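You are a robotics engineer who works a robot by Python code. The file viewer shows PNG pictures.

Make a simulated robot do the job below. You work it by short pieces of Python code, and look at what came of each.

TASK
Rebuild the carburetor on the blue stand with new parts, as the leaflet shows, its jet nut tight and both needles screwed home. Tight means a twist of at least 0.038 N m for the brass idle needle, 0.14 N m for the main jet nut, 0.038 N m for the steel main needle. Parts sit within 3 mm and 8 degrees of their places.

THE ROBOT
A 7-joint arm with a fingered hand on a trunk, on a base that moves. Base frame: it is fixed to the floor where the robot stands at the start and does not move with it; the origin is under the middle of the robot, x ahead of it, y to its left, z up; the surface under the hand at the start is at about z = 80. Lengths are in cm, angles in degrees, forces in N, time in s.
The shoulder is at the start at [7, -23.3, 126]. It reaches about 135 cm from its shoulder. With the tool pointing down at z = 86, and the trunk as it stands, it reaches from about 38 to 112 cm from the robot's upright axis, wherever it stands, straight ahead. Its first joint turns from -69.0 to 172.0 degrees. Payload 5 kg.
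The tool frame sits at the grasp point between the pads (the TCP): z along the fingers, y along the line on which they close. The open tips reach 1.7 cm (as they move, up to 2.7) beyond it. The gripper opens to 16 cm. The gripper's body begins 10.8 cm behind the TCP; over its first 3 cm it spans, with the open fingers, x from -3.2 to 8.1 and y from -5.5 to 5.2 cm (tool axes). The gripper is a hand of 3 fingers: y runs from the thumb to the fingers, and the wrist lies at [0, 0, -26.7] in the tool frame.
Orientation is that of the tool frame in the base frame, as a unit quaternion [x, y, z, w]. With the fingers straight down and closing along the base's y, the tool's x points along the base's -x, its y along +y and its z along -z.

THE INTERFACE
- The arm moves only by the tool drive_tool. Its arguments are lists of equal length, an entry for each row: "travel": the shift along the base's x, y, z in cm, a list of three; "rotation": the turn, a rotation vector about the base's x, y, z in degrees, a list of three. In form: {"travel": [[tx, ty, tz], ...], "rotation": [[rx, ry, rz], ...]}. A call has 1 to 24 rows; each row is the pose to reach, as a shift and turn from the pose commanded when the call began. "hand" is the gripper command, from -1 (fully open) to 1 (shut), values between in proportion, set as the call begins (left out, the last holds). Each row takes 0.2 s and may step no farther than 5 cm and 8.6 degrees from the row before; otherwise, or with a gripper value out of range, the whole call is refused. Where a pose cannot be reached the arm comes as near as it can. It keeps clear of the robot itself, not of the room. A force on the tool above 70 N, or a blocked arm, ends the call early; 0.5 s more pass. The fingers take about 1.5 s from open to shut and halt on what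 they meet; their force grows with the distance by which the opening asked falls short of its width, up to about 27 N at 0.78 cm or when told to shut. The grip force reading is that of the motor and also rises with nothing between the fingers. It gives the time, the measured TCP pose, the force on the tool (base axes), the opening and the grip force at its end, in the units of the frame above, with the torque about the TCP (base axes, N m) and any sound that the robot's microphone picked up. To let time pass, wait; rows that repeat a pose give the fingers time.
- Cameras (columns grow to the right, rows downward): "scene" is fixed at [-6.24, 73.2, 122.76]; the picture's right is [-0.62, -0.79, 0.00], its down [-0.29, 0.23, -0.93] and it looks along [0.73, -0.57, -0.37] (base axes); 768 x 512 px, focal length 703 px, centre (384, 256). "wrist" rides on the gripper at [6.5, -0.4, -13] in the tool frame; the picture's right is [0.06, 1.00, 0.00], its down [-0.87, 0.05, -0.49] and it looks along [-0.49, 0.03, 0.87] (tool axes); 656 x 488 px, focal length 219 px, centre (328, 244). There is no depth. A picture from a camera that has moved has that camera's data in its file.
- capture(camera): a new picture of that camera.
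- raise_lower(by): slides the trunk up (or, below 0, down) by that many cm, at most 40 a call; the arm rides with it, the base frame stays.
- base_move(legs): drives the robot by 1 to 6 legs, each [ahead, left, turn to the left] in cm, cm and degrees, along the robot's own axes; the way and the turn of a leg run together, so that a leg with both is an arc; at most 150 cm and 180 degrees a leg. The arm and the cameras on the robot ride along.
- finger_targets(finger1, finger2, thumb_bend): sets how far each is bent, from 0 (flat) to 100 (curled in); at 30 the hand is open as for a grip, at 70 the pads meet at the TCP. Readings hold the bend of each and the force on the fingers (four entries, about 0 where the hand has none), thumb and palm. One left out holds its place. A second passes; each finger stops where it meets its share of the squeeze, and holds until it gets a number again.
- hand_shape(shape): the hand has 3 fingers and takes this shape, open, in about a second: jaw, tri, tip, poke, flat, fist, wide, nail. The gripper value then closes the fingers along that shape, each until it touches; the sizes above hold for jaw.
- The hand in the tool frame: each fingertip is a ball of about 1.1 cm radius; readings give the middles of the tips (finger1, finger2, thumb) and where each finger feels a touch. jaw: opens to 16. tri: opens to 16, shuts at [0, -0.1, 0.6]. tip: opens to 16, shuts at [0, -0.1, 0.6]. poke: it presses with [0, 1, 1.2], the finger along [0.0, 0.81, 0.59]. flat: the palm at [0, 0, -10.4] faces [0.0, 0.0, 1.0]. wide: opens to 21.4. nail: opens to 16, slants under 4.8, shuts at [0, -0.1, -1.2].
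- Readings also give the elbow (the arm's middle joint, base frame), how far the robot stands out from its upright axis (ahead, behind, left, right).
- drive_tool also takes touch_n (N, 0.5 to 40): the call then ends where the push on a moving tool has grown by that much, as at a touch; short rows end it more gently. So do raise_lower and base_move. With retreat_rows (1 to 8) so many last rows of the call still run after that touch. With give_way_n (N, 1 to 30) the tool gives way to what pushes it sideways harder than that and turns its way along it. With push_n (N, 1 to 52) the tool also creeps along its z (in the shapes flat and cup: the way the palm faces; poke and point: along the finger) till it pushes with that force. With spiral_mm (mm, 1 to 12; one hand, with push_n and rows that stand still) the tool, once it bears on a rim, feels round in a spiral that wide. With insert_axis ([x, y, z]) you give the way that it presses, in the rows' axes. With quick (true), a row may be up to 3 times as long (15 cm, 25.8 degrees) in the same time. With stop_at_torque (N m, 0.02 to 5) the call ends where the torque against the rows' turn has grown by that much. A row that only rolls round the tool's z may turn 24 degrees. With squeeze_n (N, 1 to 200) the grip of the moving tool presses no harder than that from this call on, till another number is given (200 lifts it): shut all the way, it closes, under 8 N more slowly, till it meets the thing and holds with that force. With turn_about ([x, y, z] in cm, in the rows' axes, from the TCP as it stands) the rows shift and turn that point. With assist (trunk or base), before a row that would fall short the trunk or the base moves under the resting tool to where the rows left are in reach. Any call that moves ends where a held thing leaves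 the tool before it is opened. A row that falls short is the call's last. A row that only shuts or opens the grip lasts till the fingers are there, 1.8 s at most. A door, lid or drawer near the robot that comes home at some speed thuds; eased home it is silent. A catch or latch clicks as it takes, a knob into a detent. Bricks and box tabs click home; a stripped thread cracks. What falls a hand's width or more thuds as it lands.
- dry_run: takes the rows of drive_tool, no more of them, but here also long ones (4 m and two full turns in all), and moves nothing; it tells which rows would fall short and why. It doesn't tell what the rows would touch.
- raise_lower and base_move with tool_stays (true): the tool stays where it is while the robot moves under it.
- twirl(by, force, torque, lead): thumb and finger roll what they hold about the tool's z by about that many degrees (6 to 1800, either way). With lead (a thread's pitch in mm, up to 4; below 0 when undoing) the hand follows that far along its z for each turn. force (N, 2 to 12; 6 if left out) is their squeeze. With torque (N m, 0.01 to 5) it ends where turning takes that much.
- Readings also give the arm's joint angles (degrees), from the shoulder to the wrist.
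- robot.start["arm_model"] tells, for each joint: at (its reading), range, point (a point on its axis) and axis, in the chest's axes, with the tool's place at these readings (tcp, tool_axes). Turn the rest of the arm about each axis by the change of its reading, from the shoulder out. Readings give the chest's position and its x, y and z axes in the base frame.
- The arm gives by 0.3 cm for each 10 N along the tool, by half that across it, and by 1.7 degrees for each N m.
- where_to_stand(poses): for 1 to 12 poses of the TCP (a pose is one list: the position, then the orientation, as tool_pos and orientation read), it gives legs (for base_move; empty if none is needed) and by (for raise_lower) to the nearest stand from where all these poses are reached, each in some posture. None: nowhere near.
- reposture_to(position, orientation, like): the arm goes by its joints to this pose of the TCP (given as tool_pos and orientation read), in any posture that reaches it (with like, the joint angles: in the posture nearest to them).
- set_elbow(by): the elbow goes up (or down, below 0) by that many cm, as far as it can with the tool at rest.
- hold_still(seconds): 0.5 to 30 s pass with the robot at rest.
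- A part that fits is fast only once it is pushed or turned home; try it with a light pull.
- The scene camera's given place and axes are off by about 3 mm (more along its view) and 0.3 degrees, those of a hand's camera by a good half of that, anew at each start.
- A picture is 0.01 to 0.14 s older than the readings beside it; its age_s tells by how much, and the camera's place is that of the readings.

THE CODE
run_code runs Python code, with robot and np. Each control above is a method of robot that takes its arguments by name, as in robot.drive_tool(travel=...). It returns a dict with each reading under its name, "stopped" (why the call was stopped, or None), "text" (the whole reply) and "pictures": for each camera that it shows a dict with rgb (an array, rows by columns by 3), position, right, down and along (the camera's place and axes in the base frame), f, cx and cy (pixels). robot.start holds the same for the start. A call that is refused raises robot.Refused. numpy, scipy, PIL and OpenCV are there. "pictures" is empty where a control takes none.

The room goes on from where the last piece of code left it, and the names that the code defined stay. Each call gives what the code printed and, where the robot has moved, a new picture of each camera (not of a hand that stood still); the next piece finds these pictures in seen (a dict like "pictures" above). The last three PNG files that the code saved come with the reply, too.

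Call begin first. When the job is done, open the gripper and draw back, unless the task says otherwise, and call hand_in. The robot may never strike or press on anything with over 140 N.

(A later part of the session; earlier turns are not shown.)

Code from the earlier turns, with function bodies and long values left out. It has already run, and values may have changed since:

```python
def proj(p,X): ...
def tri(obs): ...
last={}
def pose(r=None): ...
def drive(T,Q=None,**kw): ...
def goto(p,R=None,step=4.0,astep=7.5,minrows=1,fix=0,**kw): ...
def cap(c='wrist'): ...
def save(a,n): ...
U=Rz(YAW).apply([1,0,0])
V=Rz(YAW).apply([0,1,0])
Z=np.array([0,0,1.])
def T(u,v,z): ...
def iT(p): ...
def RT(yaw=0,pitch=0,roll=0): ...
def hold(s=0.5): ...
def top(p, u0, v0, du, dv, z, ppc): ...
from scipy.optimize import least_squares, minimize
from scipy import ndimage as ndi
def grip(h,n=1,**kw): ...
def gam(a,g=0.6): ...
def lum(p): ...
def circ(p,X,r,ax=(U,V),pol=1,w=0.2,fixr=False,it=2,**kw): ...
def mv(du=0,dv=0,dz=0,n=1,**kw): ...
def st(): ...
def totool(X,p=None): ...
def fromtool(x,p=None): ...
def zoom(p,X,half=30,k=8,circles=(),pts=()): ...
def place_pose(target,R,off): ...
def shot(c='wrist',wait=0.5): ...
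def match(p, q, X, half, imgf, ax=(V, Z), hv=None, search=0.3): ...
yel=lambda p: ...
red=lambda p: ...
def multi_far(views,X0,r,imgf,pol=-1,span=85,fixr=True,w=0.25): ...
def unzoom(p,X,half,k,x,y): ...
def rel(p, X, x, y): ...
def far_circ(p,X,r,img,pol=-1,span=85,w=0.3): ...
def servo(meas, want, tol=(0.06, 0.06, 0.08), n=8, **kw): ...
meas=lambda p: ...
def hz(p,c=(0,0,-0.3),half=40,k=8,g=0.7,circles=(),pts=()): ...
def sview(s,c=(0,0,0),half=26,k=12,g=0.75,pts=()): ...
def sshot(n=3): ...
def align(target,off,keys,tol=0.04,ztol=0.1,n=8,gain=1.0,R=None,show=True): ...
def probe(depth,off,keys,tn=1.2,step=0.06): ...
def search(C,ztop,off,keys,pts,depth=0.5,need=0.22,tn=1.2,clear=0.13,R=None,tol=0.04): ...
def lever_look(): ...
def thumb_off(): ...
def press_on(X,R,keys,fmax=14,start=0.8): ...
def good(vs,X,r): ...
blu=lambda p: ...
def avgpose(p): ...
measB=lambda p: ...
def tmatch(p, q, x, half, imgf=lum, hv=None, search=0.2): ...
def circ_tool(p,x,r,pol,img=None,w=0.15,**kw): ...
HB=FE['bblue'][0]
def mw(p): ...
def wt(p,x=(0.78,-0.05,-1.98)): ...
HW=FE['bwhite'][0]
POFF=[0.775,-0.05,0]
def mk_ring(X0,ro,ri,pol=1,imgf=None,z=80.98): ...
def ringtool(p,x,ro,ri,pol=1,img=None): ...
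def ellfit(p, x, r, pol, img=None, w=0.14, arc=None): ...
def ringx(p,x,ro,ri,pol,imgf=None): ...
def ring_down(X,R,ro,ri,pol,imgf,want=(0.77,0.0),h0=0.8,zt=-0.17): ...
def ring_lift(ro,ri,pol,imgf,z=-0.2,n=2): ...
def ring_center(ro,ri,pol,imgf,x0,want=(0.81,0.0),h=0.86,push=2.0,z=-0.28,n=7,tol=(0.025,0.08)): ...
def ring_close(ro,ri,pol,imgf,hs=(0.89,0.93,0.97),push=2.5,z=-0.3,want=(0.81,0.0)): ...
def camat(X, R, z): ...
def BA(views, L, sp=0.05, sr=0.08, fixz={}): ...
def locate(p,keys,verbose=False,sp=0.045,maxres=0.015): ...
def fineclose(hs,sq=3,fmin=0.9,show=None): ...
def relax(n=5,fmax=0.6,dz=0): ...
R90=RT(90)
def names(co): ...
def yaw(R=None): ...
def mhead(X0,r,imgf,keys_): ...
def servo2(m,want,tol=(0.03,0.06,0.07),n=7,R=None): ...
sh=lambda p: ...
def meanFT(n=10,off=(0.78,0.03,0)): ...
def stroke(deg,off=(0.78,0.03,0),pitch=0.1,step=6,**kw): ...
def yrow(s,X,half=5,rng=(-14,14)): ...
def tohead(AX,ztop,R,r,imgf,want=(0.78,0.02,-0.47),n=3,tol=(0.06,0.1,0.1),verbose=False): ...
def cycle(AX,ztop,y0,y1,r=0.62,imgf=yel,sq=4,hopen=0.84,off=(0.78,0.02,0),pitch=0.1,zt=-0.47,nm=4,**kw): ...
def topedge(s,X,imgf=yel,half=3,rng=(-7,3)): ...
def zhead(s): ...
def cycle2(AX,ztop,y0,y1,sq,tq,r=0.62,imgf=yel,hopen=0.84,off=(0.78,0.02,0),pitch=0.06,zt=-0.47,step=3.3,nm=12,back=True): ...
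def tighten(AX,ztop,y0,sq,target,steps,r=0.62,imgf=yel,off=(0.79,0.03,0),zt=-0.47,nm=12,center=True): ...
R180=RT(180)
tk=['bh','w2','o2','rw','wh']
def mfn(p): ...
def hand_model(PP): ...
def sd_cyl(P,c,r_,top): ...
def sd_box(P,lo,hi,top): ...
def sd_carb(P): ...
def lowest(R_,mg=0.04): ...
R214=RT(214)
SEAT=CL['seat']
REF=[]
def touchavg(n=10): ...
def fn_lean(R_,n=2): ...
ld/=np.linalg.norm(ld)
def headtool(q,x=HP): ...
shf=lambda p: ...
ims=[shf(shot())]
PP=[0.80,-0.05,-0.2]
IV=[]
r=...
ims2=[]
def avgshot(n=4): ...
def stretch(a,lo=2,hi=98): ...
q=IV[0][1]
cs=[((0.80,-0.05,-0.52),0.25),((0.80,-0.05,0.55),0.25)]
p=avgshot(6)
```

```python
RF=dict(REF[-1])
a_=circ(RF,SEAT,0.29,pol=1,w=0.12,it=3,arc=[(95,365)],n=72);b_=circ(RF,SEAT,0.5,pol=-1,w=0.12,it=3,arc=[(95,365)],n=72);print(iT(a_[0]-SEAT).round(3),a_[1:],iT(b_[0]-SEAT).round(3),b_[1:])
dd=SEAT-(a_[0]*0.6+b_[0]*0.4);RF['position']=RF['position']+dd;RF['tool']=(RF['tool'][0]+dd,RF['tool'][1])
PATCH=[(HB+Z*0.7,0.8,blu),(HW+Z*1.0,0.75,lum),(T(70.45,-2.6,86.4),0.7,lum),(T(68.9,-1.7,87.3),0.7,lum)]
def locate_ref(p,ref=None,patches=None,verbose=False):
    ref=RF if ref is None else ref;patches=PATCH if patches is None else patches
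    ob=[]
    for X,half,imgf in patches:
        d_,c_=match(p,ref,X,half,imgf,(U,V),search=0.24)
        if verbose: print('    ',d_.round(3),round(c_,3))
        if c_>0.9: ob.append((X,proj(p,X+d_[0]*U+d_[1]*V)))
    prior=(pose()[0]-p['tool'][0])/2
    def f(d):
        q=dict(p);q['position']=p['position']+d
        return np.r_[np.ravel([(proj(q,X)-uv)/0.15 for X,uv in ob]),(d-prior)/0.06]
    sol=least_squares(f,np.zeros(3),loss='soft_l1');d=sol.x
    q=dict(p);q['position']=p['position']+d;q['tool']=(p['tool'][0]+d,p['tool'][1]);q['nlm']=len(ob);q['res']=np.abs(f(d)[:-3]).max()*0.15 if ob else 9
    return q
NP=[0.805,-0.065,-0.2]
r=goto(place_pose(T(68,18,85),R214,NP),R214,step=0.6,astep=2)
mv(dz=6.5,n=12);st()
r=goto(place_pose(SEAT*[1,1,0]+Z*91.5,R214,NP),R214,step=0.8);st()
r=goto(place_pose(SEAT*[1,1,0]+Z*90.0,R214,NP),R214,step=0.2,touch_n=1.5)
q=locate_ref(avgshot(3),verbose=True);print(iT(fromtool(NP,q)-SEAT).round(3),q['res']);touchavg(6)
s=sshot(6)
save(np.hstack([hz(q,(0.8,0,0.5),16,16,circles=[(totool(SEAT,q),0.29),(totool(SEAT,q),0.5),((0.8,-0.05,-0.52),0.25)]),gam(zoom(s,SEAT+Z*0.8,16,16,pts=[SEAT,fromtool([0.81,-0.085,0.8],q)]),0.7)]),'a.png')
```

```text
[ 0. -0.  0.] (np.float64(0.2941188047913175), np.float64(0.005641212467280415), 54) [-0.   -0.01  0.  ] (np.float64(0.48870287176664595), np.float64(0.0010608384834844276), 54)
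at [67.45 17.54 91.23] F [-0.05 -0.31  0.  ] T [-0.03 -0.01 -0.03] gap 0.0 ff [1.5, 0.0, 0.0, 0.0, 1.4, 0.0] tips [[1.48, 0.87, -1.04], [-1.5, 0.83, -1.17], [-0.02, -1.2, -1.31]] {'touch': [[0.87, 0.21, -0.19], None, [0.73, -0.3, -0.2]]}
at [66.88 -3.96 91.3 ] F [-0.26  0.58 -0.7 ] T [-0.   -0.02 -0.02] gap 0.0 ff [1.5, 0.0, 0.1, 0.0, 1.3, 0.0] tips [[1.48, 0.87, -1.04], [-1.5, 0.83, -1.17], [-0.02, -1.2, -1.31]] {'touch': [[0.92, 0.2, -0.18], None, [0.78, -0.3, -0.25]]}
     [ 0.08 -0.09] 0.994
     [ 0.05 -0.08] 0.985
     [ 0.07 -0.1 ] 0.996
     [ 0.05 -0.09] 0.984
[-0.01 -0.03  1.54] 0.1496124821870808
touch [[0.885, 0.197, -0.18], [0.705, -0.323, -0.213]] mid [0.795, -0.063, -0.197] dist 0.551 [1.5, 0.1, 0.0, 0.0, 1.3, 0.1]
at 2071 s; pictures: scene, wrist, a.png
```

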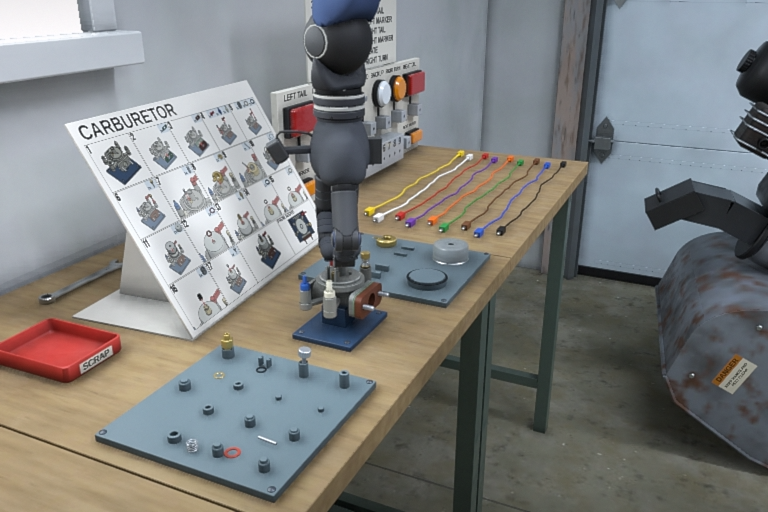

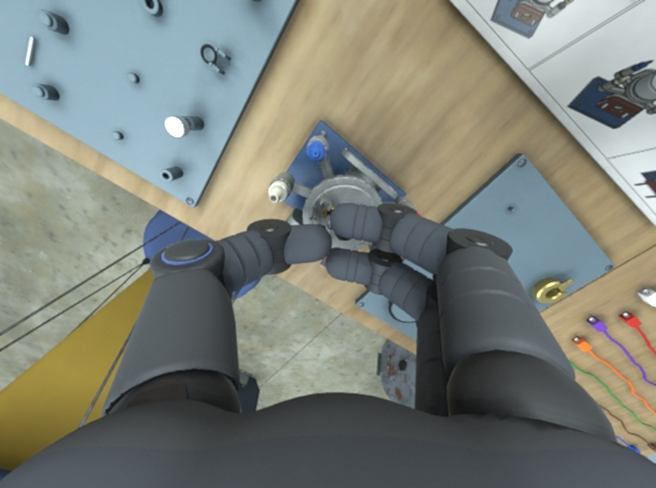

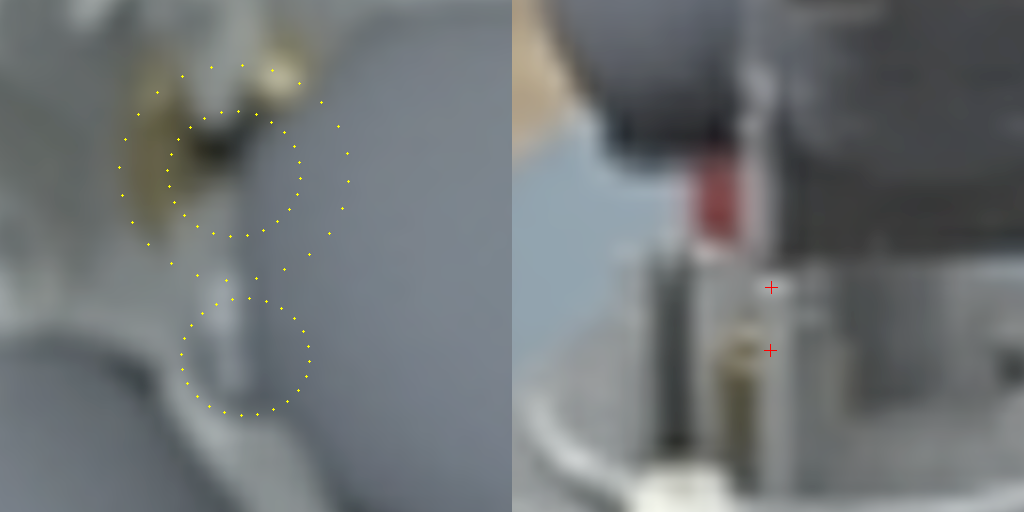

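```python
for i in range(16):
    q=locate_ref(avgshot(2));e=iT(SEAT+Z*1.26-fromtool(NP,q));ff=last['finger forces']
    tl=iT(q['tool'][1].apply([0,0,-1]))
    print(e.round(3),round(q['res'],2),'tilt',np.degrees(tl[:2]).round(1),ff,last['mean force'])
    if np.hypot(e[0],e[1])<0.022 and -0.05<e[2] and abs(ff[0]-ff[4])<0.4: break
    r=mv(*(e*[0.8,0.8,0.8]),n=max(1,int(abs(e[2])/0.06)),touch_n=1.2)
touchavg(6)
save(hz(q,(0.8,0,0.5),16,16,circles=[(totool(SEAT,q),0.29),(totool(SEAT,q),0.5),((0.8,-0.05,-0.52),0.25)]),'a.png')
```

```text
[ 0.01  0.04 -0.29] 0.15 tilt [-0.5 -0.1] [1.4, 0.1, 0.0, 0.1, 1.4, 0.1] [0.0, 0.01, -0.15]
[ 0.02 -0.   -0.05] 0.31 tilt [-0.4 -0.1] [1.4, 0.1, 0.0, 0.1, 1.3, 0.0] [-0.03, -0.11, 0.62]
[-0.03 -0.   -0.03] 0.22 tilt [-0.3 -0.1] [1.4, 0.0, 0.0, 0.0, 1.4, 0.1] [0.31, -0.25, -0.02]
[-0.04  0.   -0.03] 0.18 tilt [-0.3 -0.1] [1.3, 0.0, 0.1, 0.1, 1.5, 0.0] [0.08, 0.16, -0.17]
[-0.03  0.   -0.02] 0.2 tilt [-0.3 -0.1] [1.5, 0.0, 0.0, 0.0, 1.3, 0.0] [-0.11, -0.24, 0.14]
[0.   0.04 0.04] 0.16 tilt [-0.3 -0.1] [1.4, 0.0, 0.0, 0.0, 1.4, 0.0] [-0.1, -0.57, -0.07]
[ 0.08  0.01 -0.03] 0.12 tilt [-0.5  0. ] [1.4, 0.0, 0.0, 0.1, 1.4, 0.1] [-0.04, -0.05, 0.29]
[-0.   -0.07 -0.03] 0.08 tilt [-0.5 -0.1] [1.3, 0.0, 0.0, 0.0, 1.3, 0.0] [-0.47, 0.12, 0.07]
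[ 0.   -0.06 -0.01] 0.18 tilt [-0.5 -0.1] [1.4, 0.0, 0.0, 0.0, 1.5, 0.1] [-0.27, -0.11, -0.07]
[-0.01  0.07  0.05] 0.2 tilt [-0.3 -0.1] [1.4, 0.1, 0.0, 0.0, 1.4, 0.0] [-0.13, 0.36, -0.25]
[-0.03 -0.02 -0.04] 0.19 tilt [-0.3 -0. ] [1.3, 0.0, 0.0, 0.1, 1.3, 0.0] [-0.06, -0.29, -0.09]
[0.01 0.03 0.02] 0.25 tilt [-0.3 -0.1] [1.3, 0.1, 0.0, 0.0, 1.5, 0.0] [-0.17, 0.4, -0.48]
[0.   0.03 0.01] 0.24 tilt [-0.3 -0.1] [1.4, 0.1, 0.0, 0.0, 1.3, 0.0] [0.21, -0.19, 0.06]
[0.   0.03 0.01] 0.21 tilt [-0.3 -0.1] [1.4, 0.0, 0.0, 0.0, 1.4, 0.0] [0.14, 0.12, -0.11]
[-0.02 -0.05 -0.02] 0.18 tilt [-0.3 -0.1] [1.4, 0.0, 0.1, 0.1, 1.4, 0.1] [-0.06, -0.26, -0.18]
[ 0.03 -0.01  0.02] 0.31 tilt [-0.3 -0.1] [1.4, 0.0, 0.0, 0.0, 1.4, 0.0] [0.22, 0.09, -0.17]
touch [[0.893, 0.217, -0.18], [0.705, -0.32, -0.178]] mid [0.799, -0.052, -0.179] dist 0.569 [1.4, 0.1, 0.0, 0.1, 1.4, 0.0]
at 2091 s; pictures: scene, wrist, a.png
```

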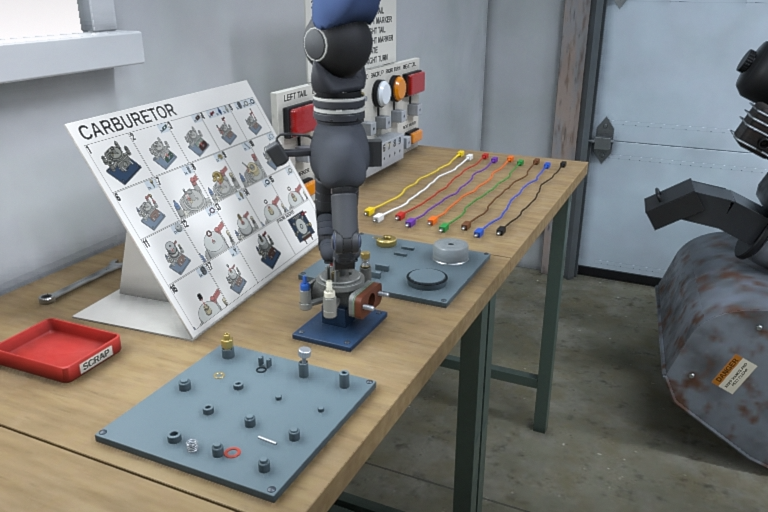

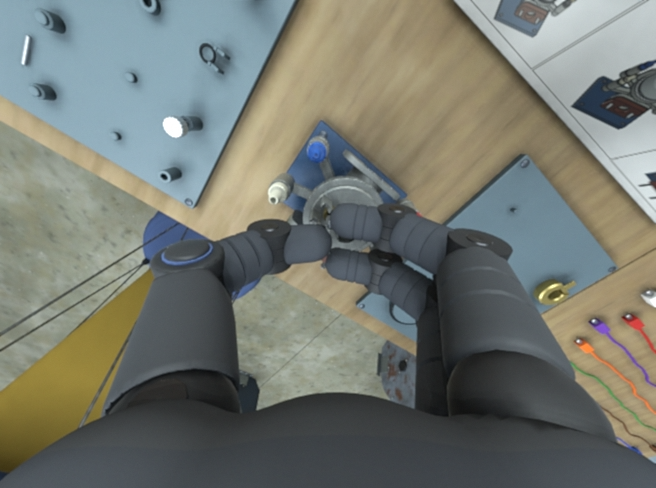

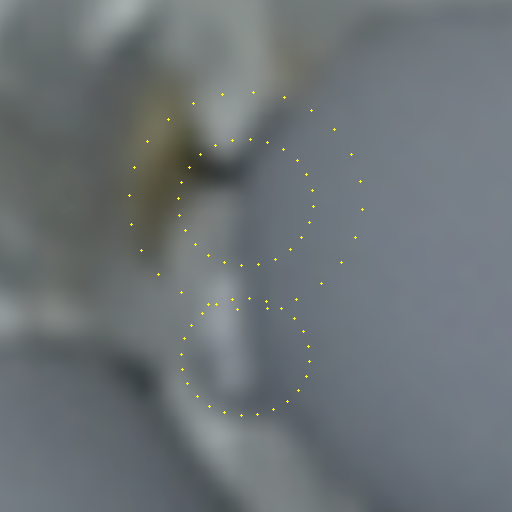

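```python
okk=False
for i in range(36):
    q=locate_ref(avgshot(2));e=iT(SEAT+Z*1.2-fromtool(NP,q));ff=last['finger forces'];Fm=last['mean force']
    print(e.round(3).tolist(),round(q['res'],2),ff[0],ff[1],ff[4],Fm[2])
    if np.hypot(e[0],e[1])<0.02 and -0.07<e[2] and abs(ff[0]-ff[4])<0.4 and ff[0]<1.7: okk=True;break
    if ff[0]>1.8 or ff[4]>1.8 or ff[1]>0.4: e[2]=0.05
    r=mv(*(e*[0.55,0.55,0.6]),n=1)
print(okk);touchavg(6)
q=locate_ref(avgshot(4));print(iT(SEAT+Z*1.2-fromtool(NP,q)).round(3).tolist())
save(hz(q,(0.8,0,0.5),16,16,circles=[(totool(SEAT,q),0.29),(totool(SEAT,q),0.5),((0.8,-0.05,-0.52),0.25)]),'a.png')
```

```text
[0.028, -0.012, -0.037] 0.25 1.3 0.1 1.4 -0.05
[0.027, -0.011, -0.044] 0.24 1.4 0.1 1.4 -0.15
[-0.04, -0.005, -0.013] 0.09 1.4 0.0 1.5 0.08
[-0.042, -0.006, -0.015] 0.11 1.4 0.1 1.4 0.19
[-0.041, -0.005, -0.014] 0.1 1.4 0.0 1.4 -0.07
[0.002, 0.04, 0.017] 0.17 1.5 0.0 1.4 0.45
[-0.001, 0.04, 0.014] 0.18 1.5 0.0 1.4 0.11
[0.071, 0.005, 0.015] 0.1 1.4 0.0 1.5 0.14
[0.021, 0.003, -0.056] 0.39 1.5 0.1 1.5 -0.21
[-0.037, 0.005, -0.013] 0.09 1.5 0.0 1.4 -0.4
[0.023, -0.029, 0.039] 0.45 1.4 0.0 1.4 -0.1
[0.022, -0.03, 0.037] 0.41 1.3 0.0 1.4 0.49
[0.008, 0.023, 0.013] 0.17 1.4 0.0 1.4 0.08
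[0.01, 0.024, 0.021] 0.22 1.4 0.0 1.4 -0.35
[-0.058, 0.032, -0.032] 0.41 1.4 0.1 1.4 0.42
[0.022, -0.016, 0.002] 0.29 1.5 0.0 1.4 0.14
[0.023, -0.013, 0.009] 0.25 1.4 0.0 1.3 0.41
[-0.039, -0.009, -0.033] 0.16 1.4 0.1 1.3 -0.27
[0.002, 0.035, -0.013] 0.27 1.4 0.0 1.4 0.1
[-0.002, 0.042, 0.005] 0.28 1.4 0.0 1.3 -0.15
[-0.003, 0.04, -0.002] 0.26 1.4 0.0 1.4 0.16
[-0.021, -0.04, -0.032] 0.23 1.4 0.1 1.4 -0.03
[0.013, 0.003, -0.008] 0.37 1.4 0.0 1.4 0.21
True
touch [[0.892, 0.202, -0.197], [0.703, -0.303, -0.182]] mid [0.797, -0.051, -0.189] dist 0.539 [1.4, 0.0, 0.0, 0.0, 1.5, 0.0]
[0.012, 0.003, -0.006]
at 2115 s; pictures: scene, wrist, a.png
```

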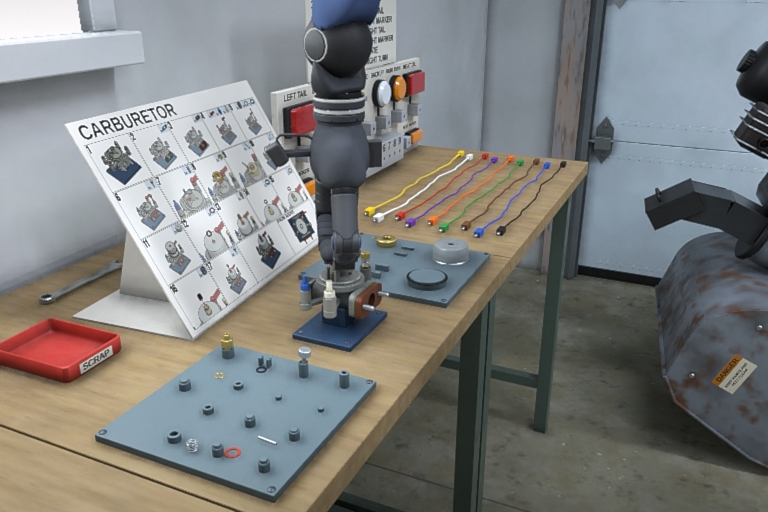

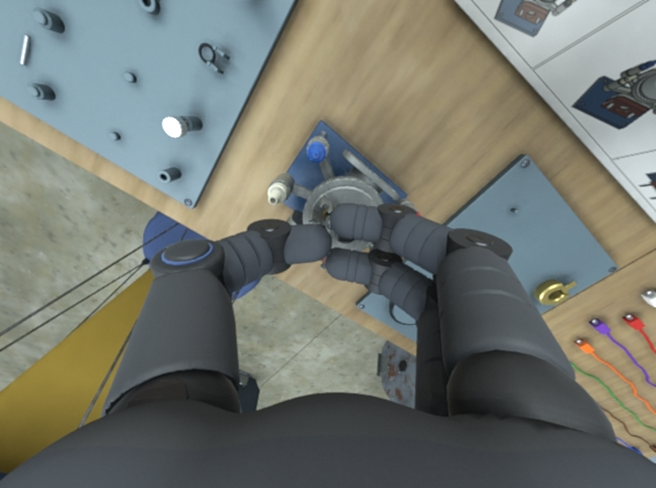

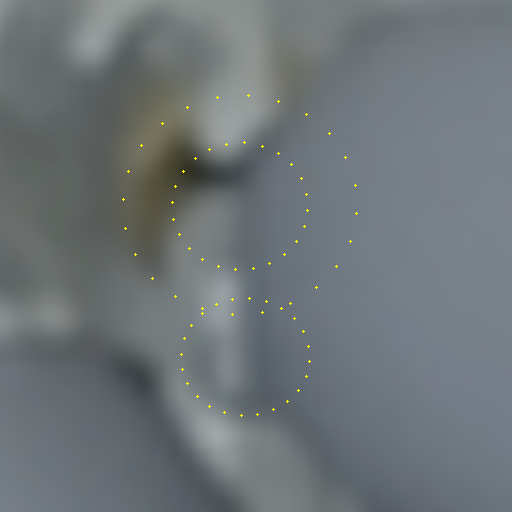

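```python
r=grip(0.955,n=3);st();print(r.get('sound'))
q=locate_ref(avgshot(3));a=hz(q,(0.8,0,0.5),16,16,circles=[(totool(SEAT,q),0.5)])
s=sshot(6)
save(np.hstack([a,gam(zoom(s,SEAT+Z*0.8,16,16,pts=[SEAT]),0.7)]),'a.png')
```

```text
at [66.95 -4.01 89.45] F [-0.1   0.06  0.12] T [ 0.02 -0.03  0.01] gap 0.26 ff [0.0, 0.0, 0.1, 0.0, 0.0, 0.0] tips [[1.48, 1.26, -1.14], [-1.6, 1.15, -1.24], [0.02, -1.41, -1.25]] 
None
at 2117 s; pictures: scene, wrist, a.png
```

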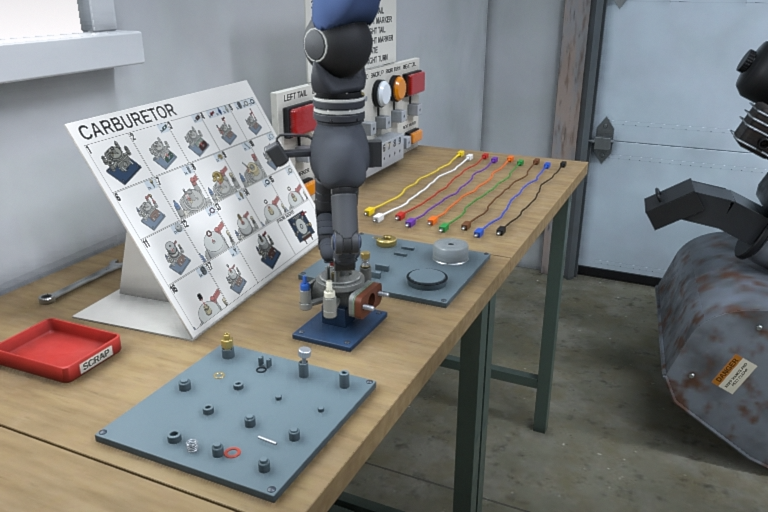

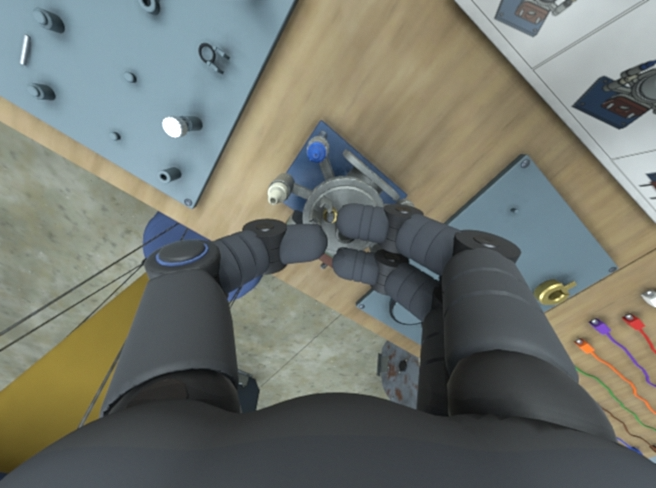

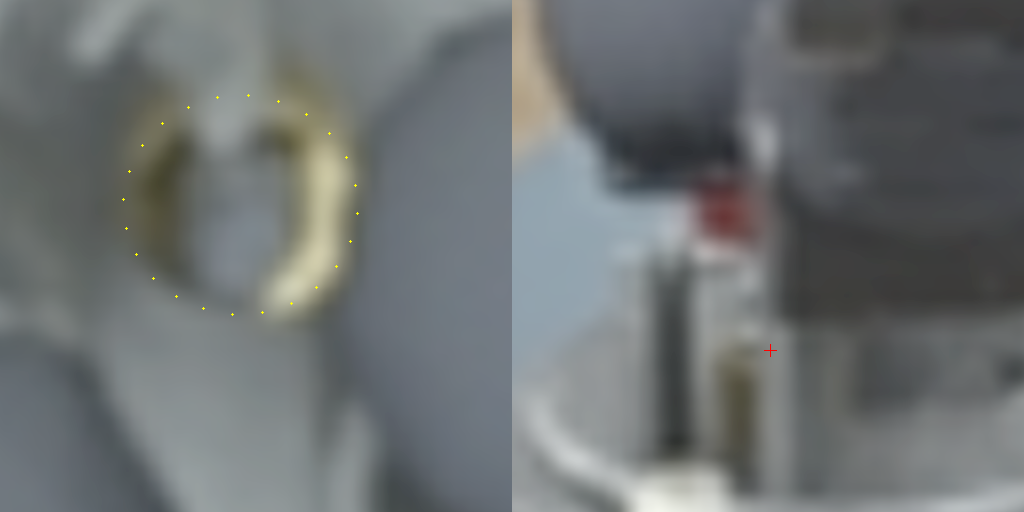

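```python
mv(dz=2,n=4);grip(0.7,n=2)
NV2=[]
for tgt,R_ in [(camat(SEAT,R214,91.5),R214),(place_pose(SEAT+Z*2.5+T(-1,0,0),R180,POFF),R180),(place_pose(SEAT+Z*3+T(3.5,0,0),R180,[0,0,0]),R180)]:
    goto(tgt,R_,step=2);NV2.append(locate(avgshot(3),['tube']))
save(np.hstack([gam(zoom(q,SEAT,20,12,circles=[(SEAT+Z*0.4,0.25)]),0.8) for q in NV2]),'a.png')
FL=T(74.3,-33.4,82.0)
goto(place_pose(FL+Z*12,R180,[0,0,0]),R180,step=3)
FLV=[]
for tgt,R_ in [(camat(FL,R180,86.5),R180),(place_pose(FL+Z*3,R180,[0,0,0]),R180),(camat(FL,R90,86.5),R90),(place_pose(FL+Z*3,R90,[0,0,0]),R90),(place_pose(FL+Z*4+T(0,-6,0),R90,[0,0,0]),R90)]:
    goto(tgt,R_,step=2);FLV.append(avgpose(avgshot(3)))
s=sshot(6)
save(np.vstack([np.hstack([zoom(q,FL,50,5) for q in FLV[:3]]),np.hstack([zoom(q,FL,50,5) for q in FLV[3:]]+[zoom(s,FL,25,10)])]),'b.png')
```

```text
at 2138 s; pictures: scene, wrist, a.png, b.png
```

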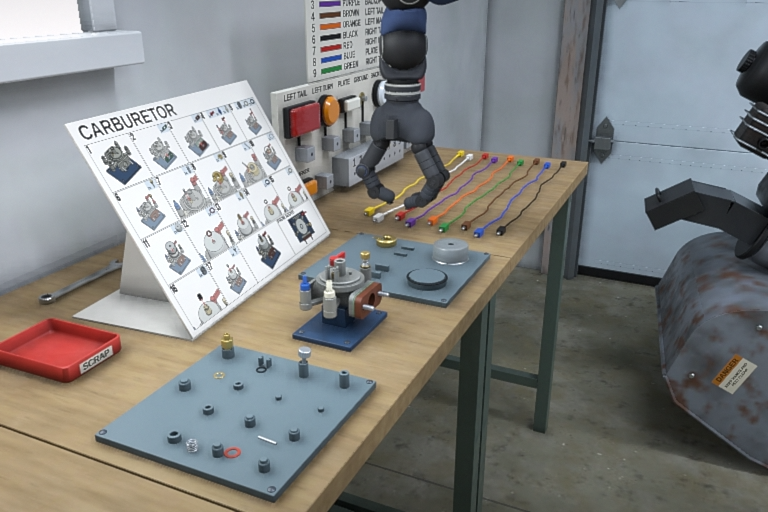

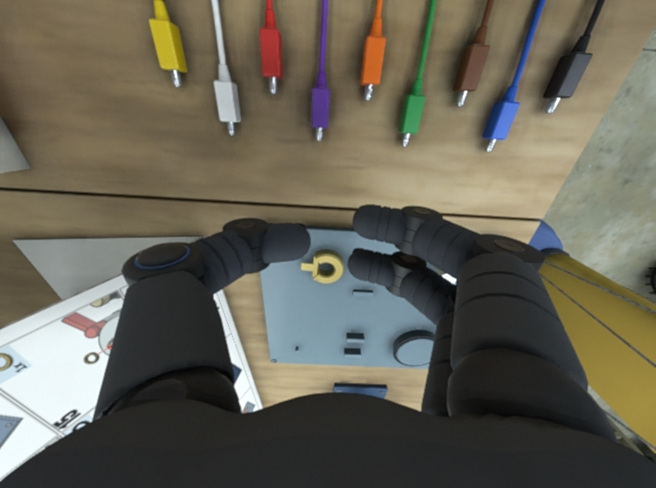

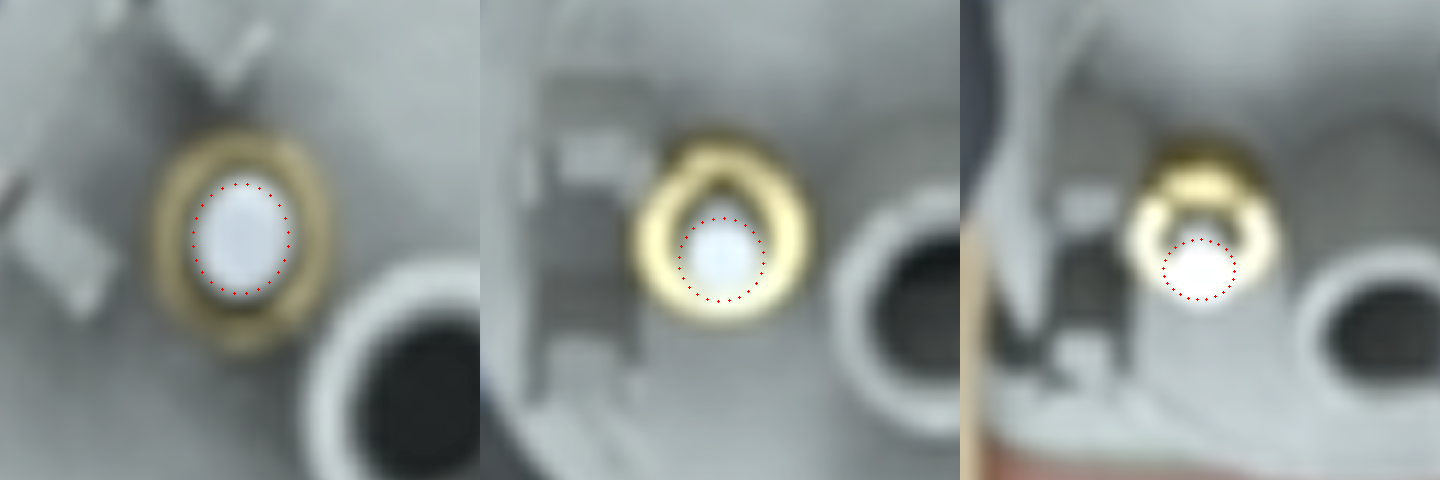

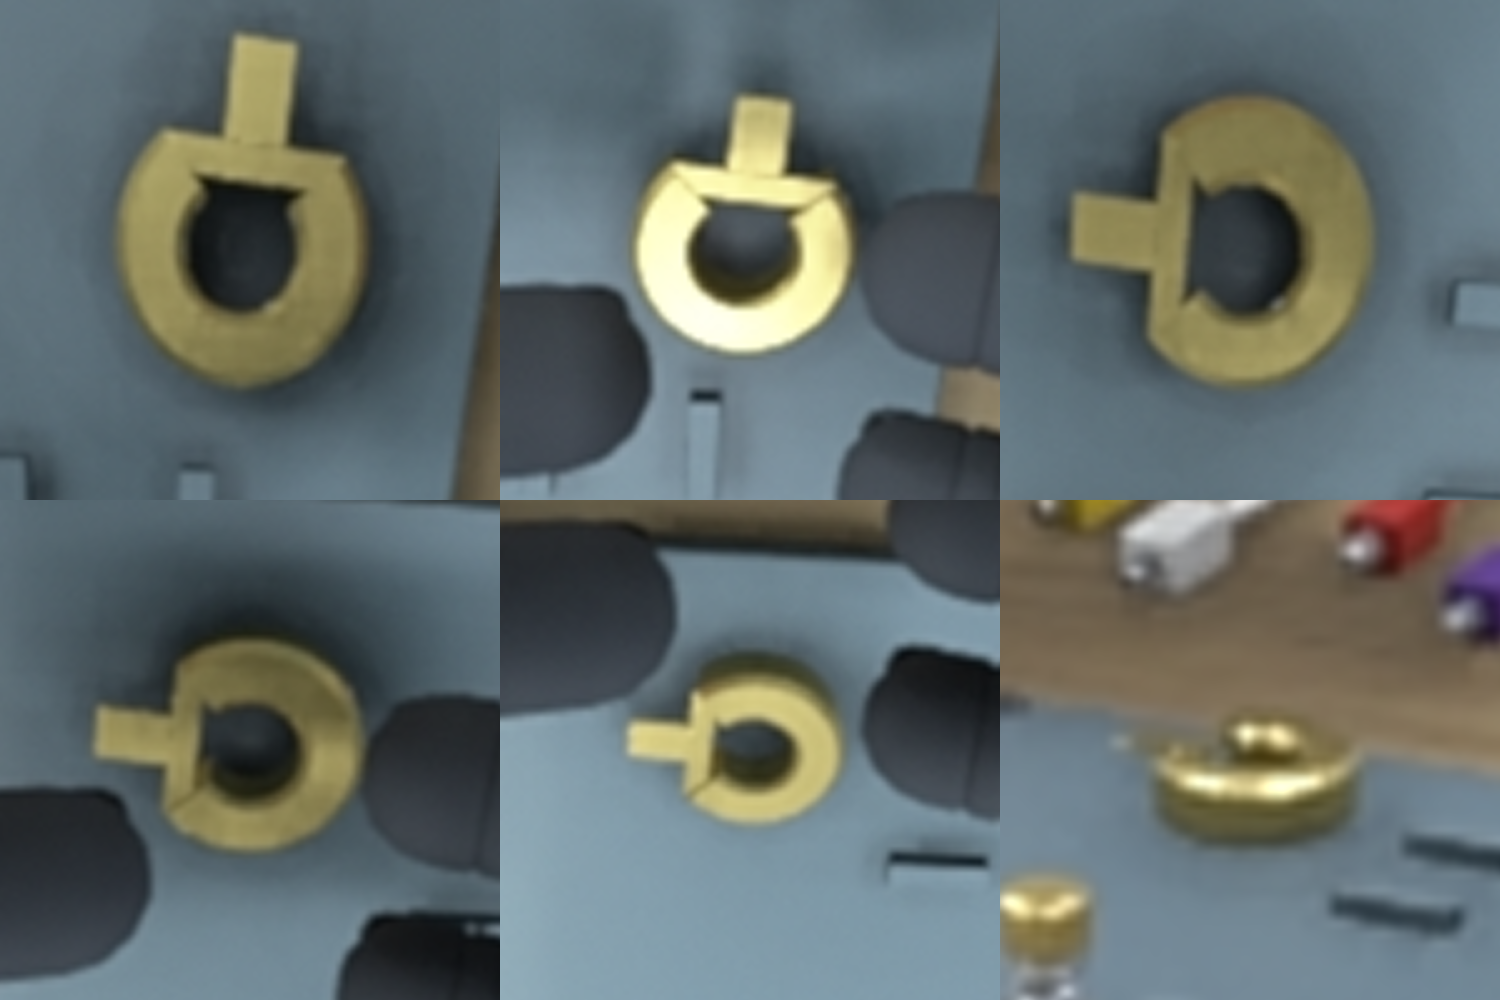

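```python
def corner(q,i,px,py,half=50,k=5):
    c=proj(q,FL);return (q,*(c-half+np.array([px,py])/k))
# tab outer corners picked in the zoomed views
cA=[corner(FLV[0],0,236,34),corner(FLV[1],1,737-500,95),corner(FLV[2],2,1072-1000,262),corner(FLV[3],3,94,756-500),corner(FLV[4],4,628-500,755-500)]
cB=[corner(FLV[0],0,298,41),corner(FLV[1],1,793-500,100),corner(FLV[2],2,1072-1000,193),corner(FLV[3],3,98,706-500),corner(FLV[4],4,629-500,721-500)]
for c_ in (cA,cB): X,res=tri(c_);print(iT(X).round(2),res)
for q in FLV:
    X,r,res,n=circ(q,FL-Z*0.1,1.8,pol=-1,w=0.3,it=3,img=yel(q),arc=[(60,300)],n=72);print(iT(X).round(3),round(r,3),round(res,3))
for i in (0,2):
    q=FLV[i];X,r,res,n=circ(q,FL-Z*0.1,0.8,pol=1,w=0.25,it=3,img=yel(q),arc=[(60,300)],n=72);print('in',iT(X).round(3),round(r,3),round(res,3))
A1=top(FLV[0],74.7,-33.4,5.5,5.5,81.9,140);A2=top(FLV[2],74.7,-33.4,5.5,5.5,81.9,140)
save(np.hstack([A1,A2]),'a.png')
```

```text
[ 76.7  -33.08  81.94] [[0.5, 0.4], [0.3, -0.3], [1.0, 0.6], [-0.0, 0.3], [-0.6, 0.0]]
[ 76.67 -33.9   81.95] [[0.6, 0.5], [0.3, -0.2], [1.2, 0.7], [-0.4, 0.4], [-0.6, -0.0]]
[ 74.3 -33.3  81.9] 1.752 0.014
[ 74.16 -33.3   81.9 ] 1.736 0.009
[ 74.35 -33.41  81.9 ] 1.747 0.013
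[ 74.31 -33.37  81.9 ] 1.76 0.014
[ 74.23 -33.27  81.9 ] 1.72 0.014
in [ 74.31 -33.26  81.9 ] 0.808 0.012
in [ 74.38 -33.37  81.9 ] 0.797 0.0
at 2138 s; pictures: a.png
```

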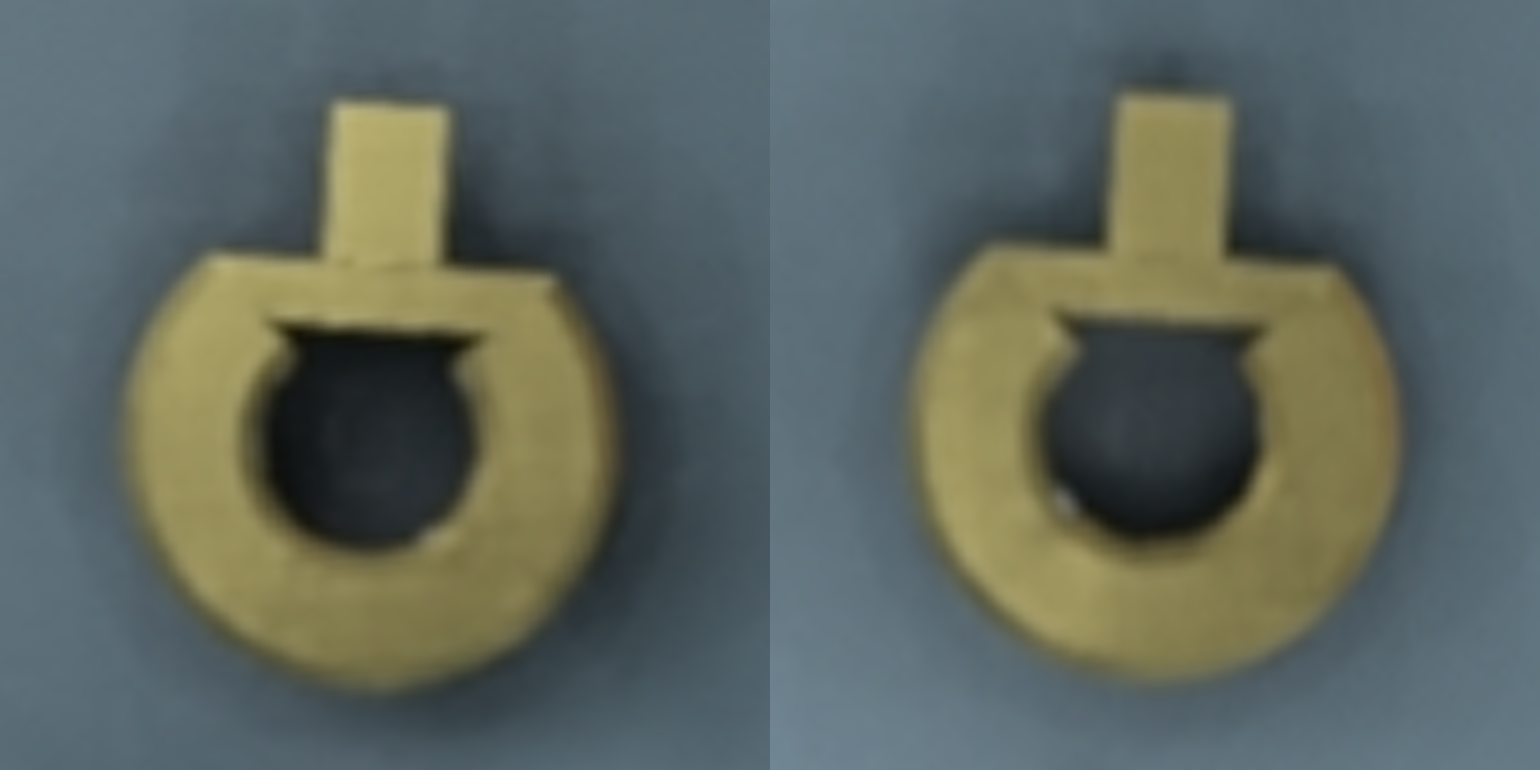

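```python
def fit_outline(p,C,e1,e2,pts,img,w=0.15,it=3,verbose=False):
    # pts: (a,b,na,nb) outline points with outward normals; C,e1,e2: plane frame. returns centre, turn (deg, e1->e2), rms
    pts=np.array(pts,float);co=ndi.spline_filter(img,3);C=np.array(C,float);ph=0.0
    for _ in range(it):
        f1=np.cos(ph)*e1+np.sin(ph)*e2;f2=-np.sin(ph)*e1+np.cos(ph)*e2
        P=C+pts[:,:1]*f1+pts[:,1:2]*f2;N=pts[:,2:3]*f1+pts[:,3:4]*f2
        ts=np.linspace(-w,w,31);uv=proj(p,P[:,None]+ts[None,:,None]*N[:,None])-0.5
        I=ndi.map_coordinates(co,[uv[...,1],uv[...,0]],order=3,prefilter=False,mode='nearest')
        G=ndi.gaussian_filter1d(-np.gradient(I,ts,axis=1),1.2,axis=1);k=G.argmax(1);g=G.max(1)
        ok=(k>0)&(k<30)&(g>0.35*np.median(g));d=ts[k]
        A=np.stack([pts[:,2],pts[:,3],pts[:,0]*pts[:,3]-pts[:,1]*pts[:,2],np.ones(len(pts))],1)[ok]
        s=least_squares(lambda x:np.r_[A@x-d[ok],x[3]*0.5],np.zeros(4),loss='cauchy',f_scale=0.02)
        C=C+s.x[0]*f1+s.x[1]*f2;ph+=s.x[2]
    return C,np.degrees(ph),np.median(np.abs(s.fun)),int(ok.sum()),s.x[3]
FPT=[(a,sg*0.41,0,sg) for a in np.linspace(1.45,2.25,8) for sg in (1,-1)]+[(2.38,b,1,0) for b in np.linspace(-.28,.28,5)]+[(1.27,sg*b,1,0) for b in np.linspace(0.58,1.1,5) for sg in (1,-1)]
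FPT+=[(1.75*np.cos(t),sg*1.75*np.sin(t),np.cos(t),sg*np.sin(t)) for t in np.radians(np.linspace(55,100,8)) for sg in (1,-1)]
FIN=[(0.81*np.cos(t),0.81*np.sin(t),-np.cos(t),-np.sin(t)) for t in np.radians(np.linspace(90,270,13))]
FLC=T(74.33,-33.34,81.93)
for q in FLV[:4]:
    C,ph,res,n,b=fit_outline(q,FLC,U,V,FPT,yel(q),w=0.25);print(iT(C).round(3),round(ph,2),round(res,3),n,round(b,3))
RF0=RT(-3.5);FO=[0,0.1,-0.33]
goto(place_pose(FLC+Z*6,RT(45),FO),RT(45),step=2);grip(0.58,n=2,squeeze_n=4)
goto(place_pose(FLC+Z*2.5,RF0,FO),RF0,step=2)
goto(place_pose(FLC+Z*0.6,RF0,FO),RF0,step=1,touch_n=2)
def mfl(p):
    q=avgpose(p);C,ph,res,n,b=fit_outline(q,FLC,U,V,FPT+FIN,yel(q),w=0.25);print('    float',iT(C).round(3),round(ph,2),round(res,3),n,'yaw',round(yaw(q['tool'][1]),2));return C,q
q,e=servo2(mfl,[0,0.1,0.3],tol=(0.06,0.08,0.12),n=3,R=RF0)
q,e=servo2(mfl,FO,tol=(0.04,0.08,0.05),n=8,R=RF0);st()
save(hz(q,(0,0,-0.3),60,6,circles=[(FO,1.75)]),'a.png')
```

```text
[ 74.3  -33.29  81.93] -3.55 0.008 47 0.009
[ 74.29 -33.28  81.93] -4.43 0.013 47 0.0
[ 74.36 -33.39  81.93] -3.54 0.013 47 0.003
[ 74.28 -33.37  81.93] -3.28 0.008 47 0.009
    float [ 74.35 -33.45  81.93] -3.54 0.016 60 yaw -3.46
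  e [-0.08 -0.04  0.05]
    float [ 74.32 -33.44  81.93] -4.03 0.01 60 yaw -3.45
  e [ 0.06 -0.03 -0.19]
    float [ 74.26 -33.36  81.93] -3.8 0.014 60 yaw -3.42
  e [0.01 0.01 0.08]
    float [ 74.27 -33.36  81.93] -3.9 0.015 60 yaw -3.42
  e [0.   0.01 0.71]
    float [ 74.3  -33.38  81.93] -3.98 0.016 60 yaw -3.37
  e [-0.   -0.02 -0.06]
    float [ 74.25 -33.39  81.93] -4.2 0.015 60 yaw -3.37
  e [-0.04  0.02 -0.02]
at [ 74.21 -33.49  81.59] F [-0.03 -0.28 -0.07] T [0.   0.03 0.01] gap 3.14 ff [0.0, 0.0, 0.0, 0.0, 0.0, 0.1] tips [[1.58, 2.65, -1.15], [-1.5, 2.68, -1.11], [0.04, -2.93, -1.26]]
at 2148 s; pictures: scene, wrist, a.png
```

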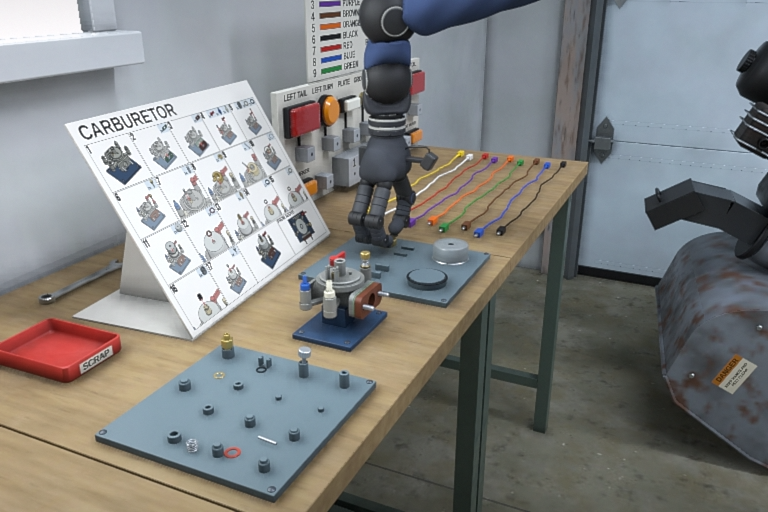

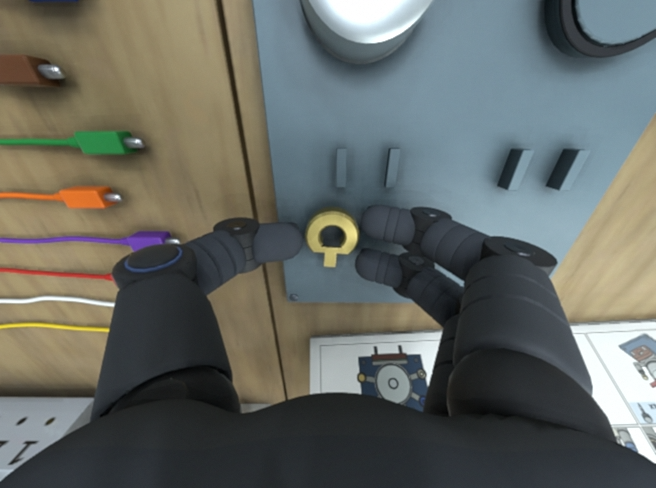

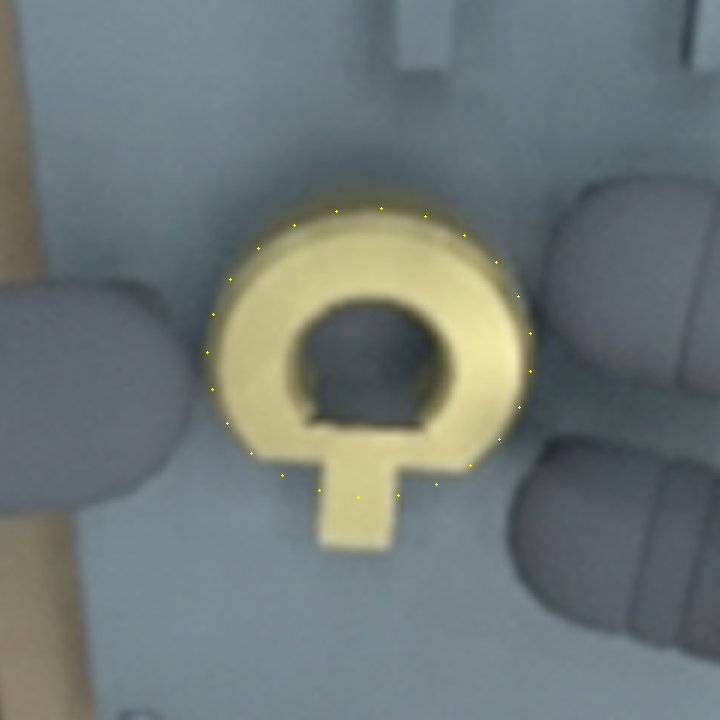

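```python
grip(0.66,n=2,squeeze_n=4);st()
grip(1.0,n=4,squeeze_n=4);hold(1);st()
def flhand(p,z=-0.35,c=(0,0.1)):
    M=p['tool'][1].as_matrix();C,ph,res,n,b=fit_outline(p,fromtool([c[0],c[1],z],p),-M[:,0],-M[:,1],FPT+FIN,yel(p),w=0.22)
    return totool(C,p).round(3),round(ph,2),round(res,3),n
p=shot();print(flhand(p));ims=[hz(p,(0,0,-0.3),45,6,circles=[((0,0.1,-0.35),1.75)])]
for k in range(2):
    r=drive([Z*0.12*(i+1) for i in range(5)]);p=shot();print(r['stopped'],flhand(p));st();ims.append(hz(p,(0,0,-0.3),45,6,circles=[((0,0.1,-0.35),1.75)]))
save(np.hstack(ims),'a.png')
```

```text
at [ 74.27 -33.5   81.6 ] F [ 0.08 -0.19  0.01] T [ 0.03 -0.03  0.01] gap 2.74 ff [0.0, 0.0, 0.1, 0.0, 0.0, 0.1] tips [[1.52, 2.29, -1.22], [-1.48, 2.38, -1.28], [0.1, -2.46, -1.39]] 
at [ 74.27 -33.5   81.62] F [ 0.06 -0.11  0.76] T [-0.04 -0.03  0.  ] gap 2.29 ff [2.4, 2.0, 0.0, 0.1, 3.7, 0.0] tips [[1.47, 2.16, -1.08], [-1.47, 2.21, -1.18], [0.04, -2.34, -1.3]] {'touch': [[0.92, 1.55, -0.06], [-0.99, 1.53, -0.19], [-0.02, -1.61, -0.23]]}
(array([ 0.  ,  0.06, -0.35]), np.float64(-0.79), np.float64(0.014), 55)
None (array([ 0.01,  0.07, -0.35]), np.float64(-0.36), np.float64(0.01), 55)
at [ 74.32 -33.5   82.31] F [-0.13  0.03 -0.24] T [0.   0.01 0.  ] gap 2.29 ff [2.3, 1.8, 0.0, 0.0, 3.4, 0.1] tips [[1.47, 2.16, -1.08], [-1.47, 2.21, -1.18], [0.04, -2.34, -1.3]] {'touch': [[0.88, 1.56, -0.1], [-0.9, 1.54, -0.21], [0.05, -1.61, -0.26]]}
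None (array([ 0.  ,  0.08, -0.35]), np.float64(0.08), np.float64(0.012), 55)
at [ 74.33 -33.55  82.7 ] F [ 0.33 -0.28 -0.25] T [ 0.02 -0.03  0.  ] gap 2.29 ff [2.3, 1.8, 0.0, 0.0, 3.6, 0.0] tips [[1.47, 2.16, -1.08], [-1.47, 2.21, -1.18], [0.04, -2.34, -1.3]] {'touch': [[0.86, 1.43, -0.02], [-0.89, 1.53, -0.23], [0.07, -1.56, -0.23]]}
at 2156 s; pictures: scene, wrist, a.png
```

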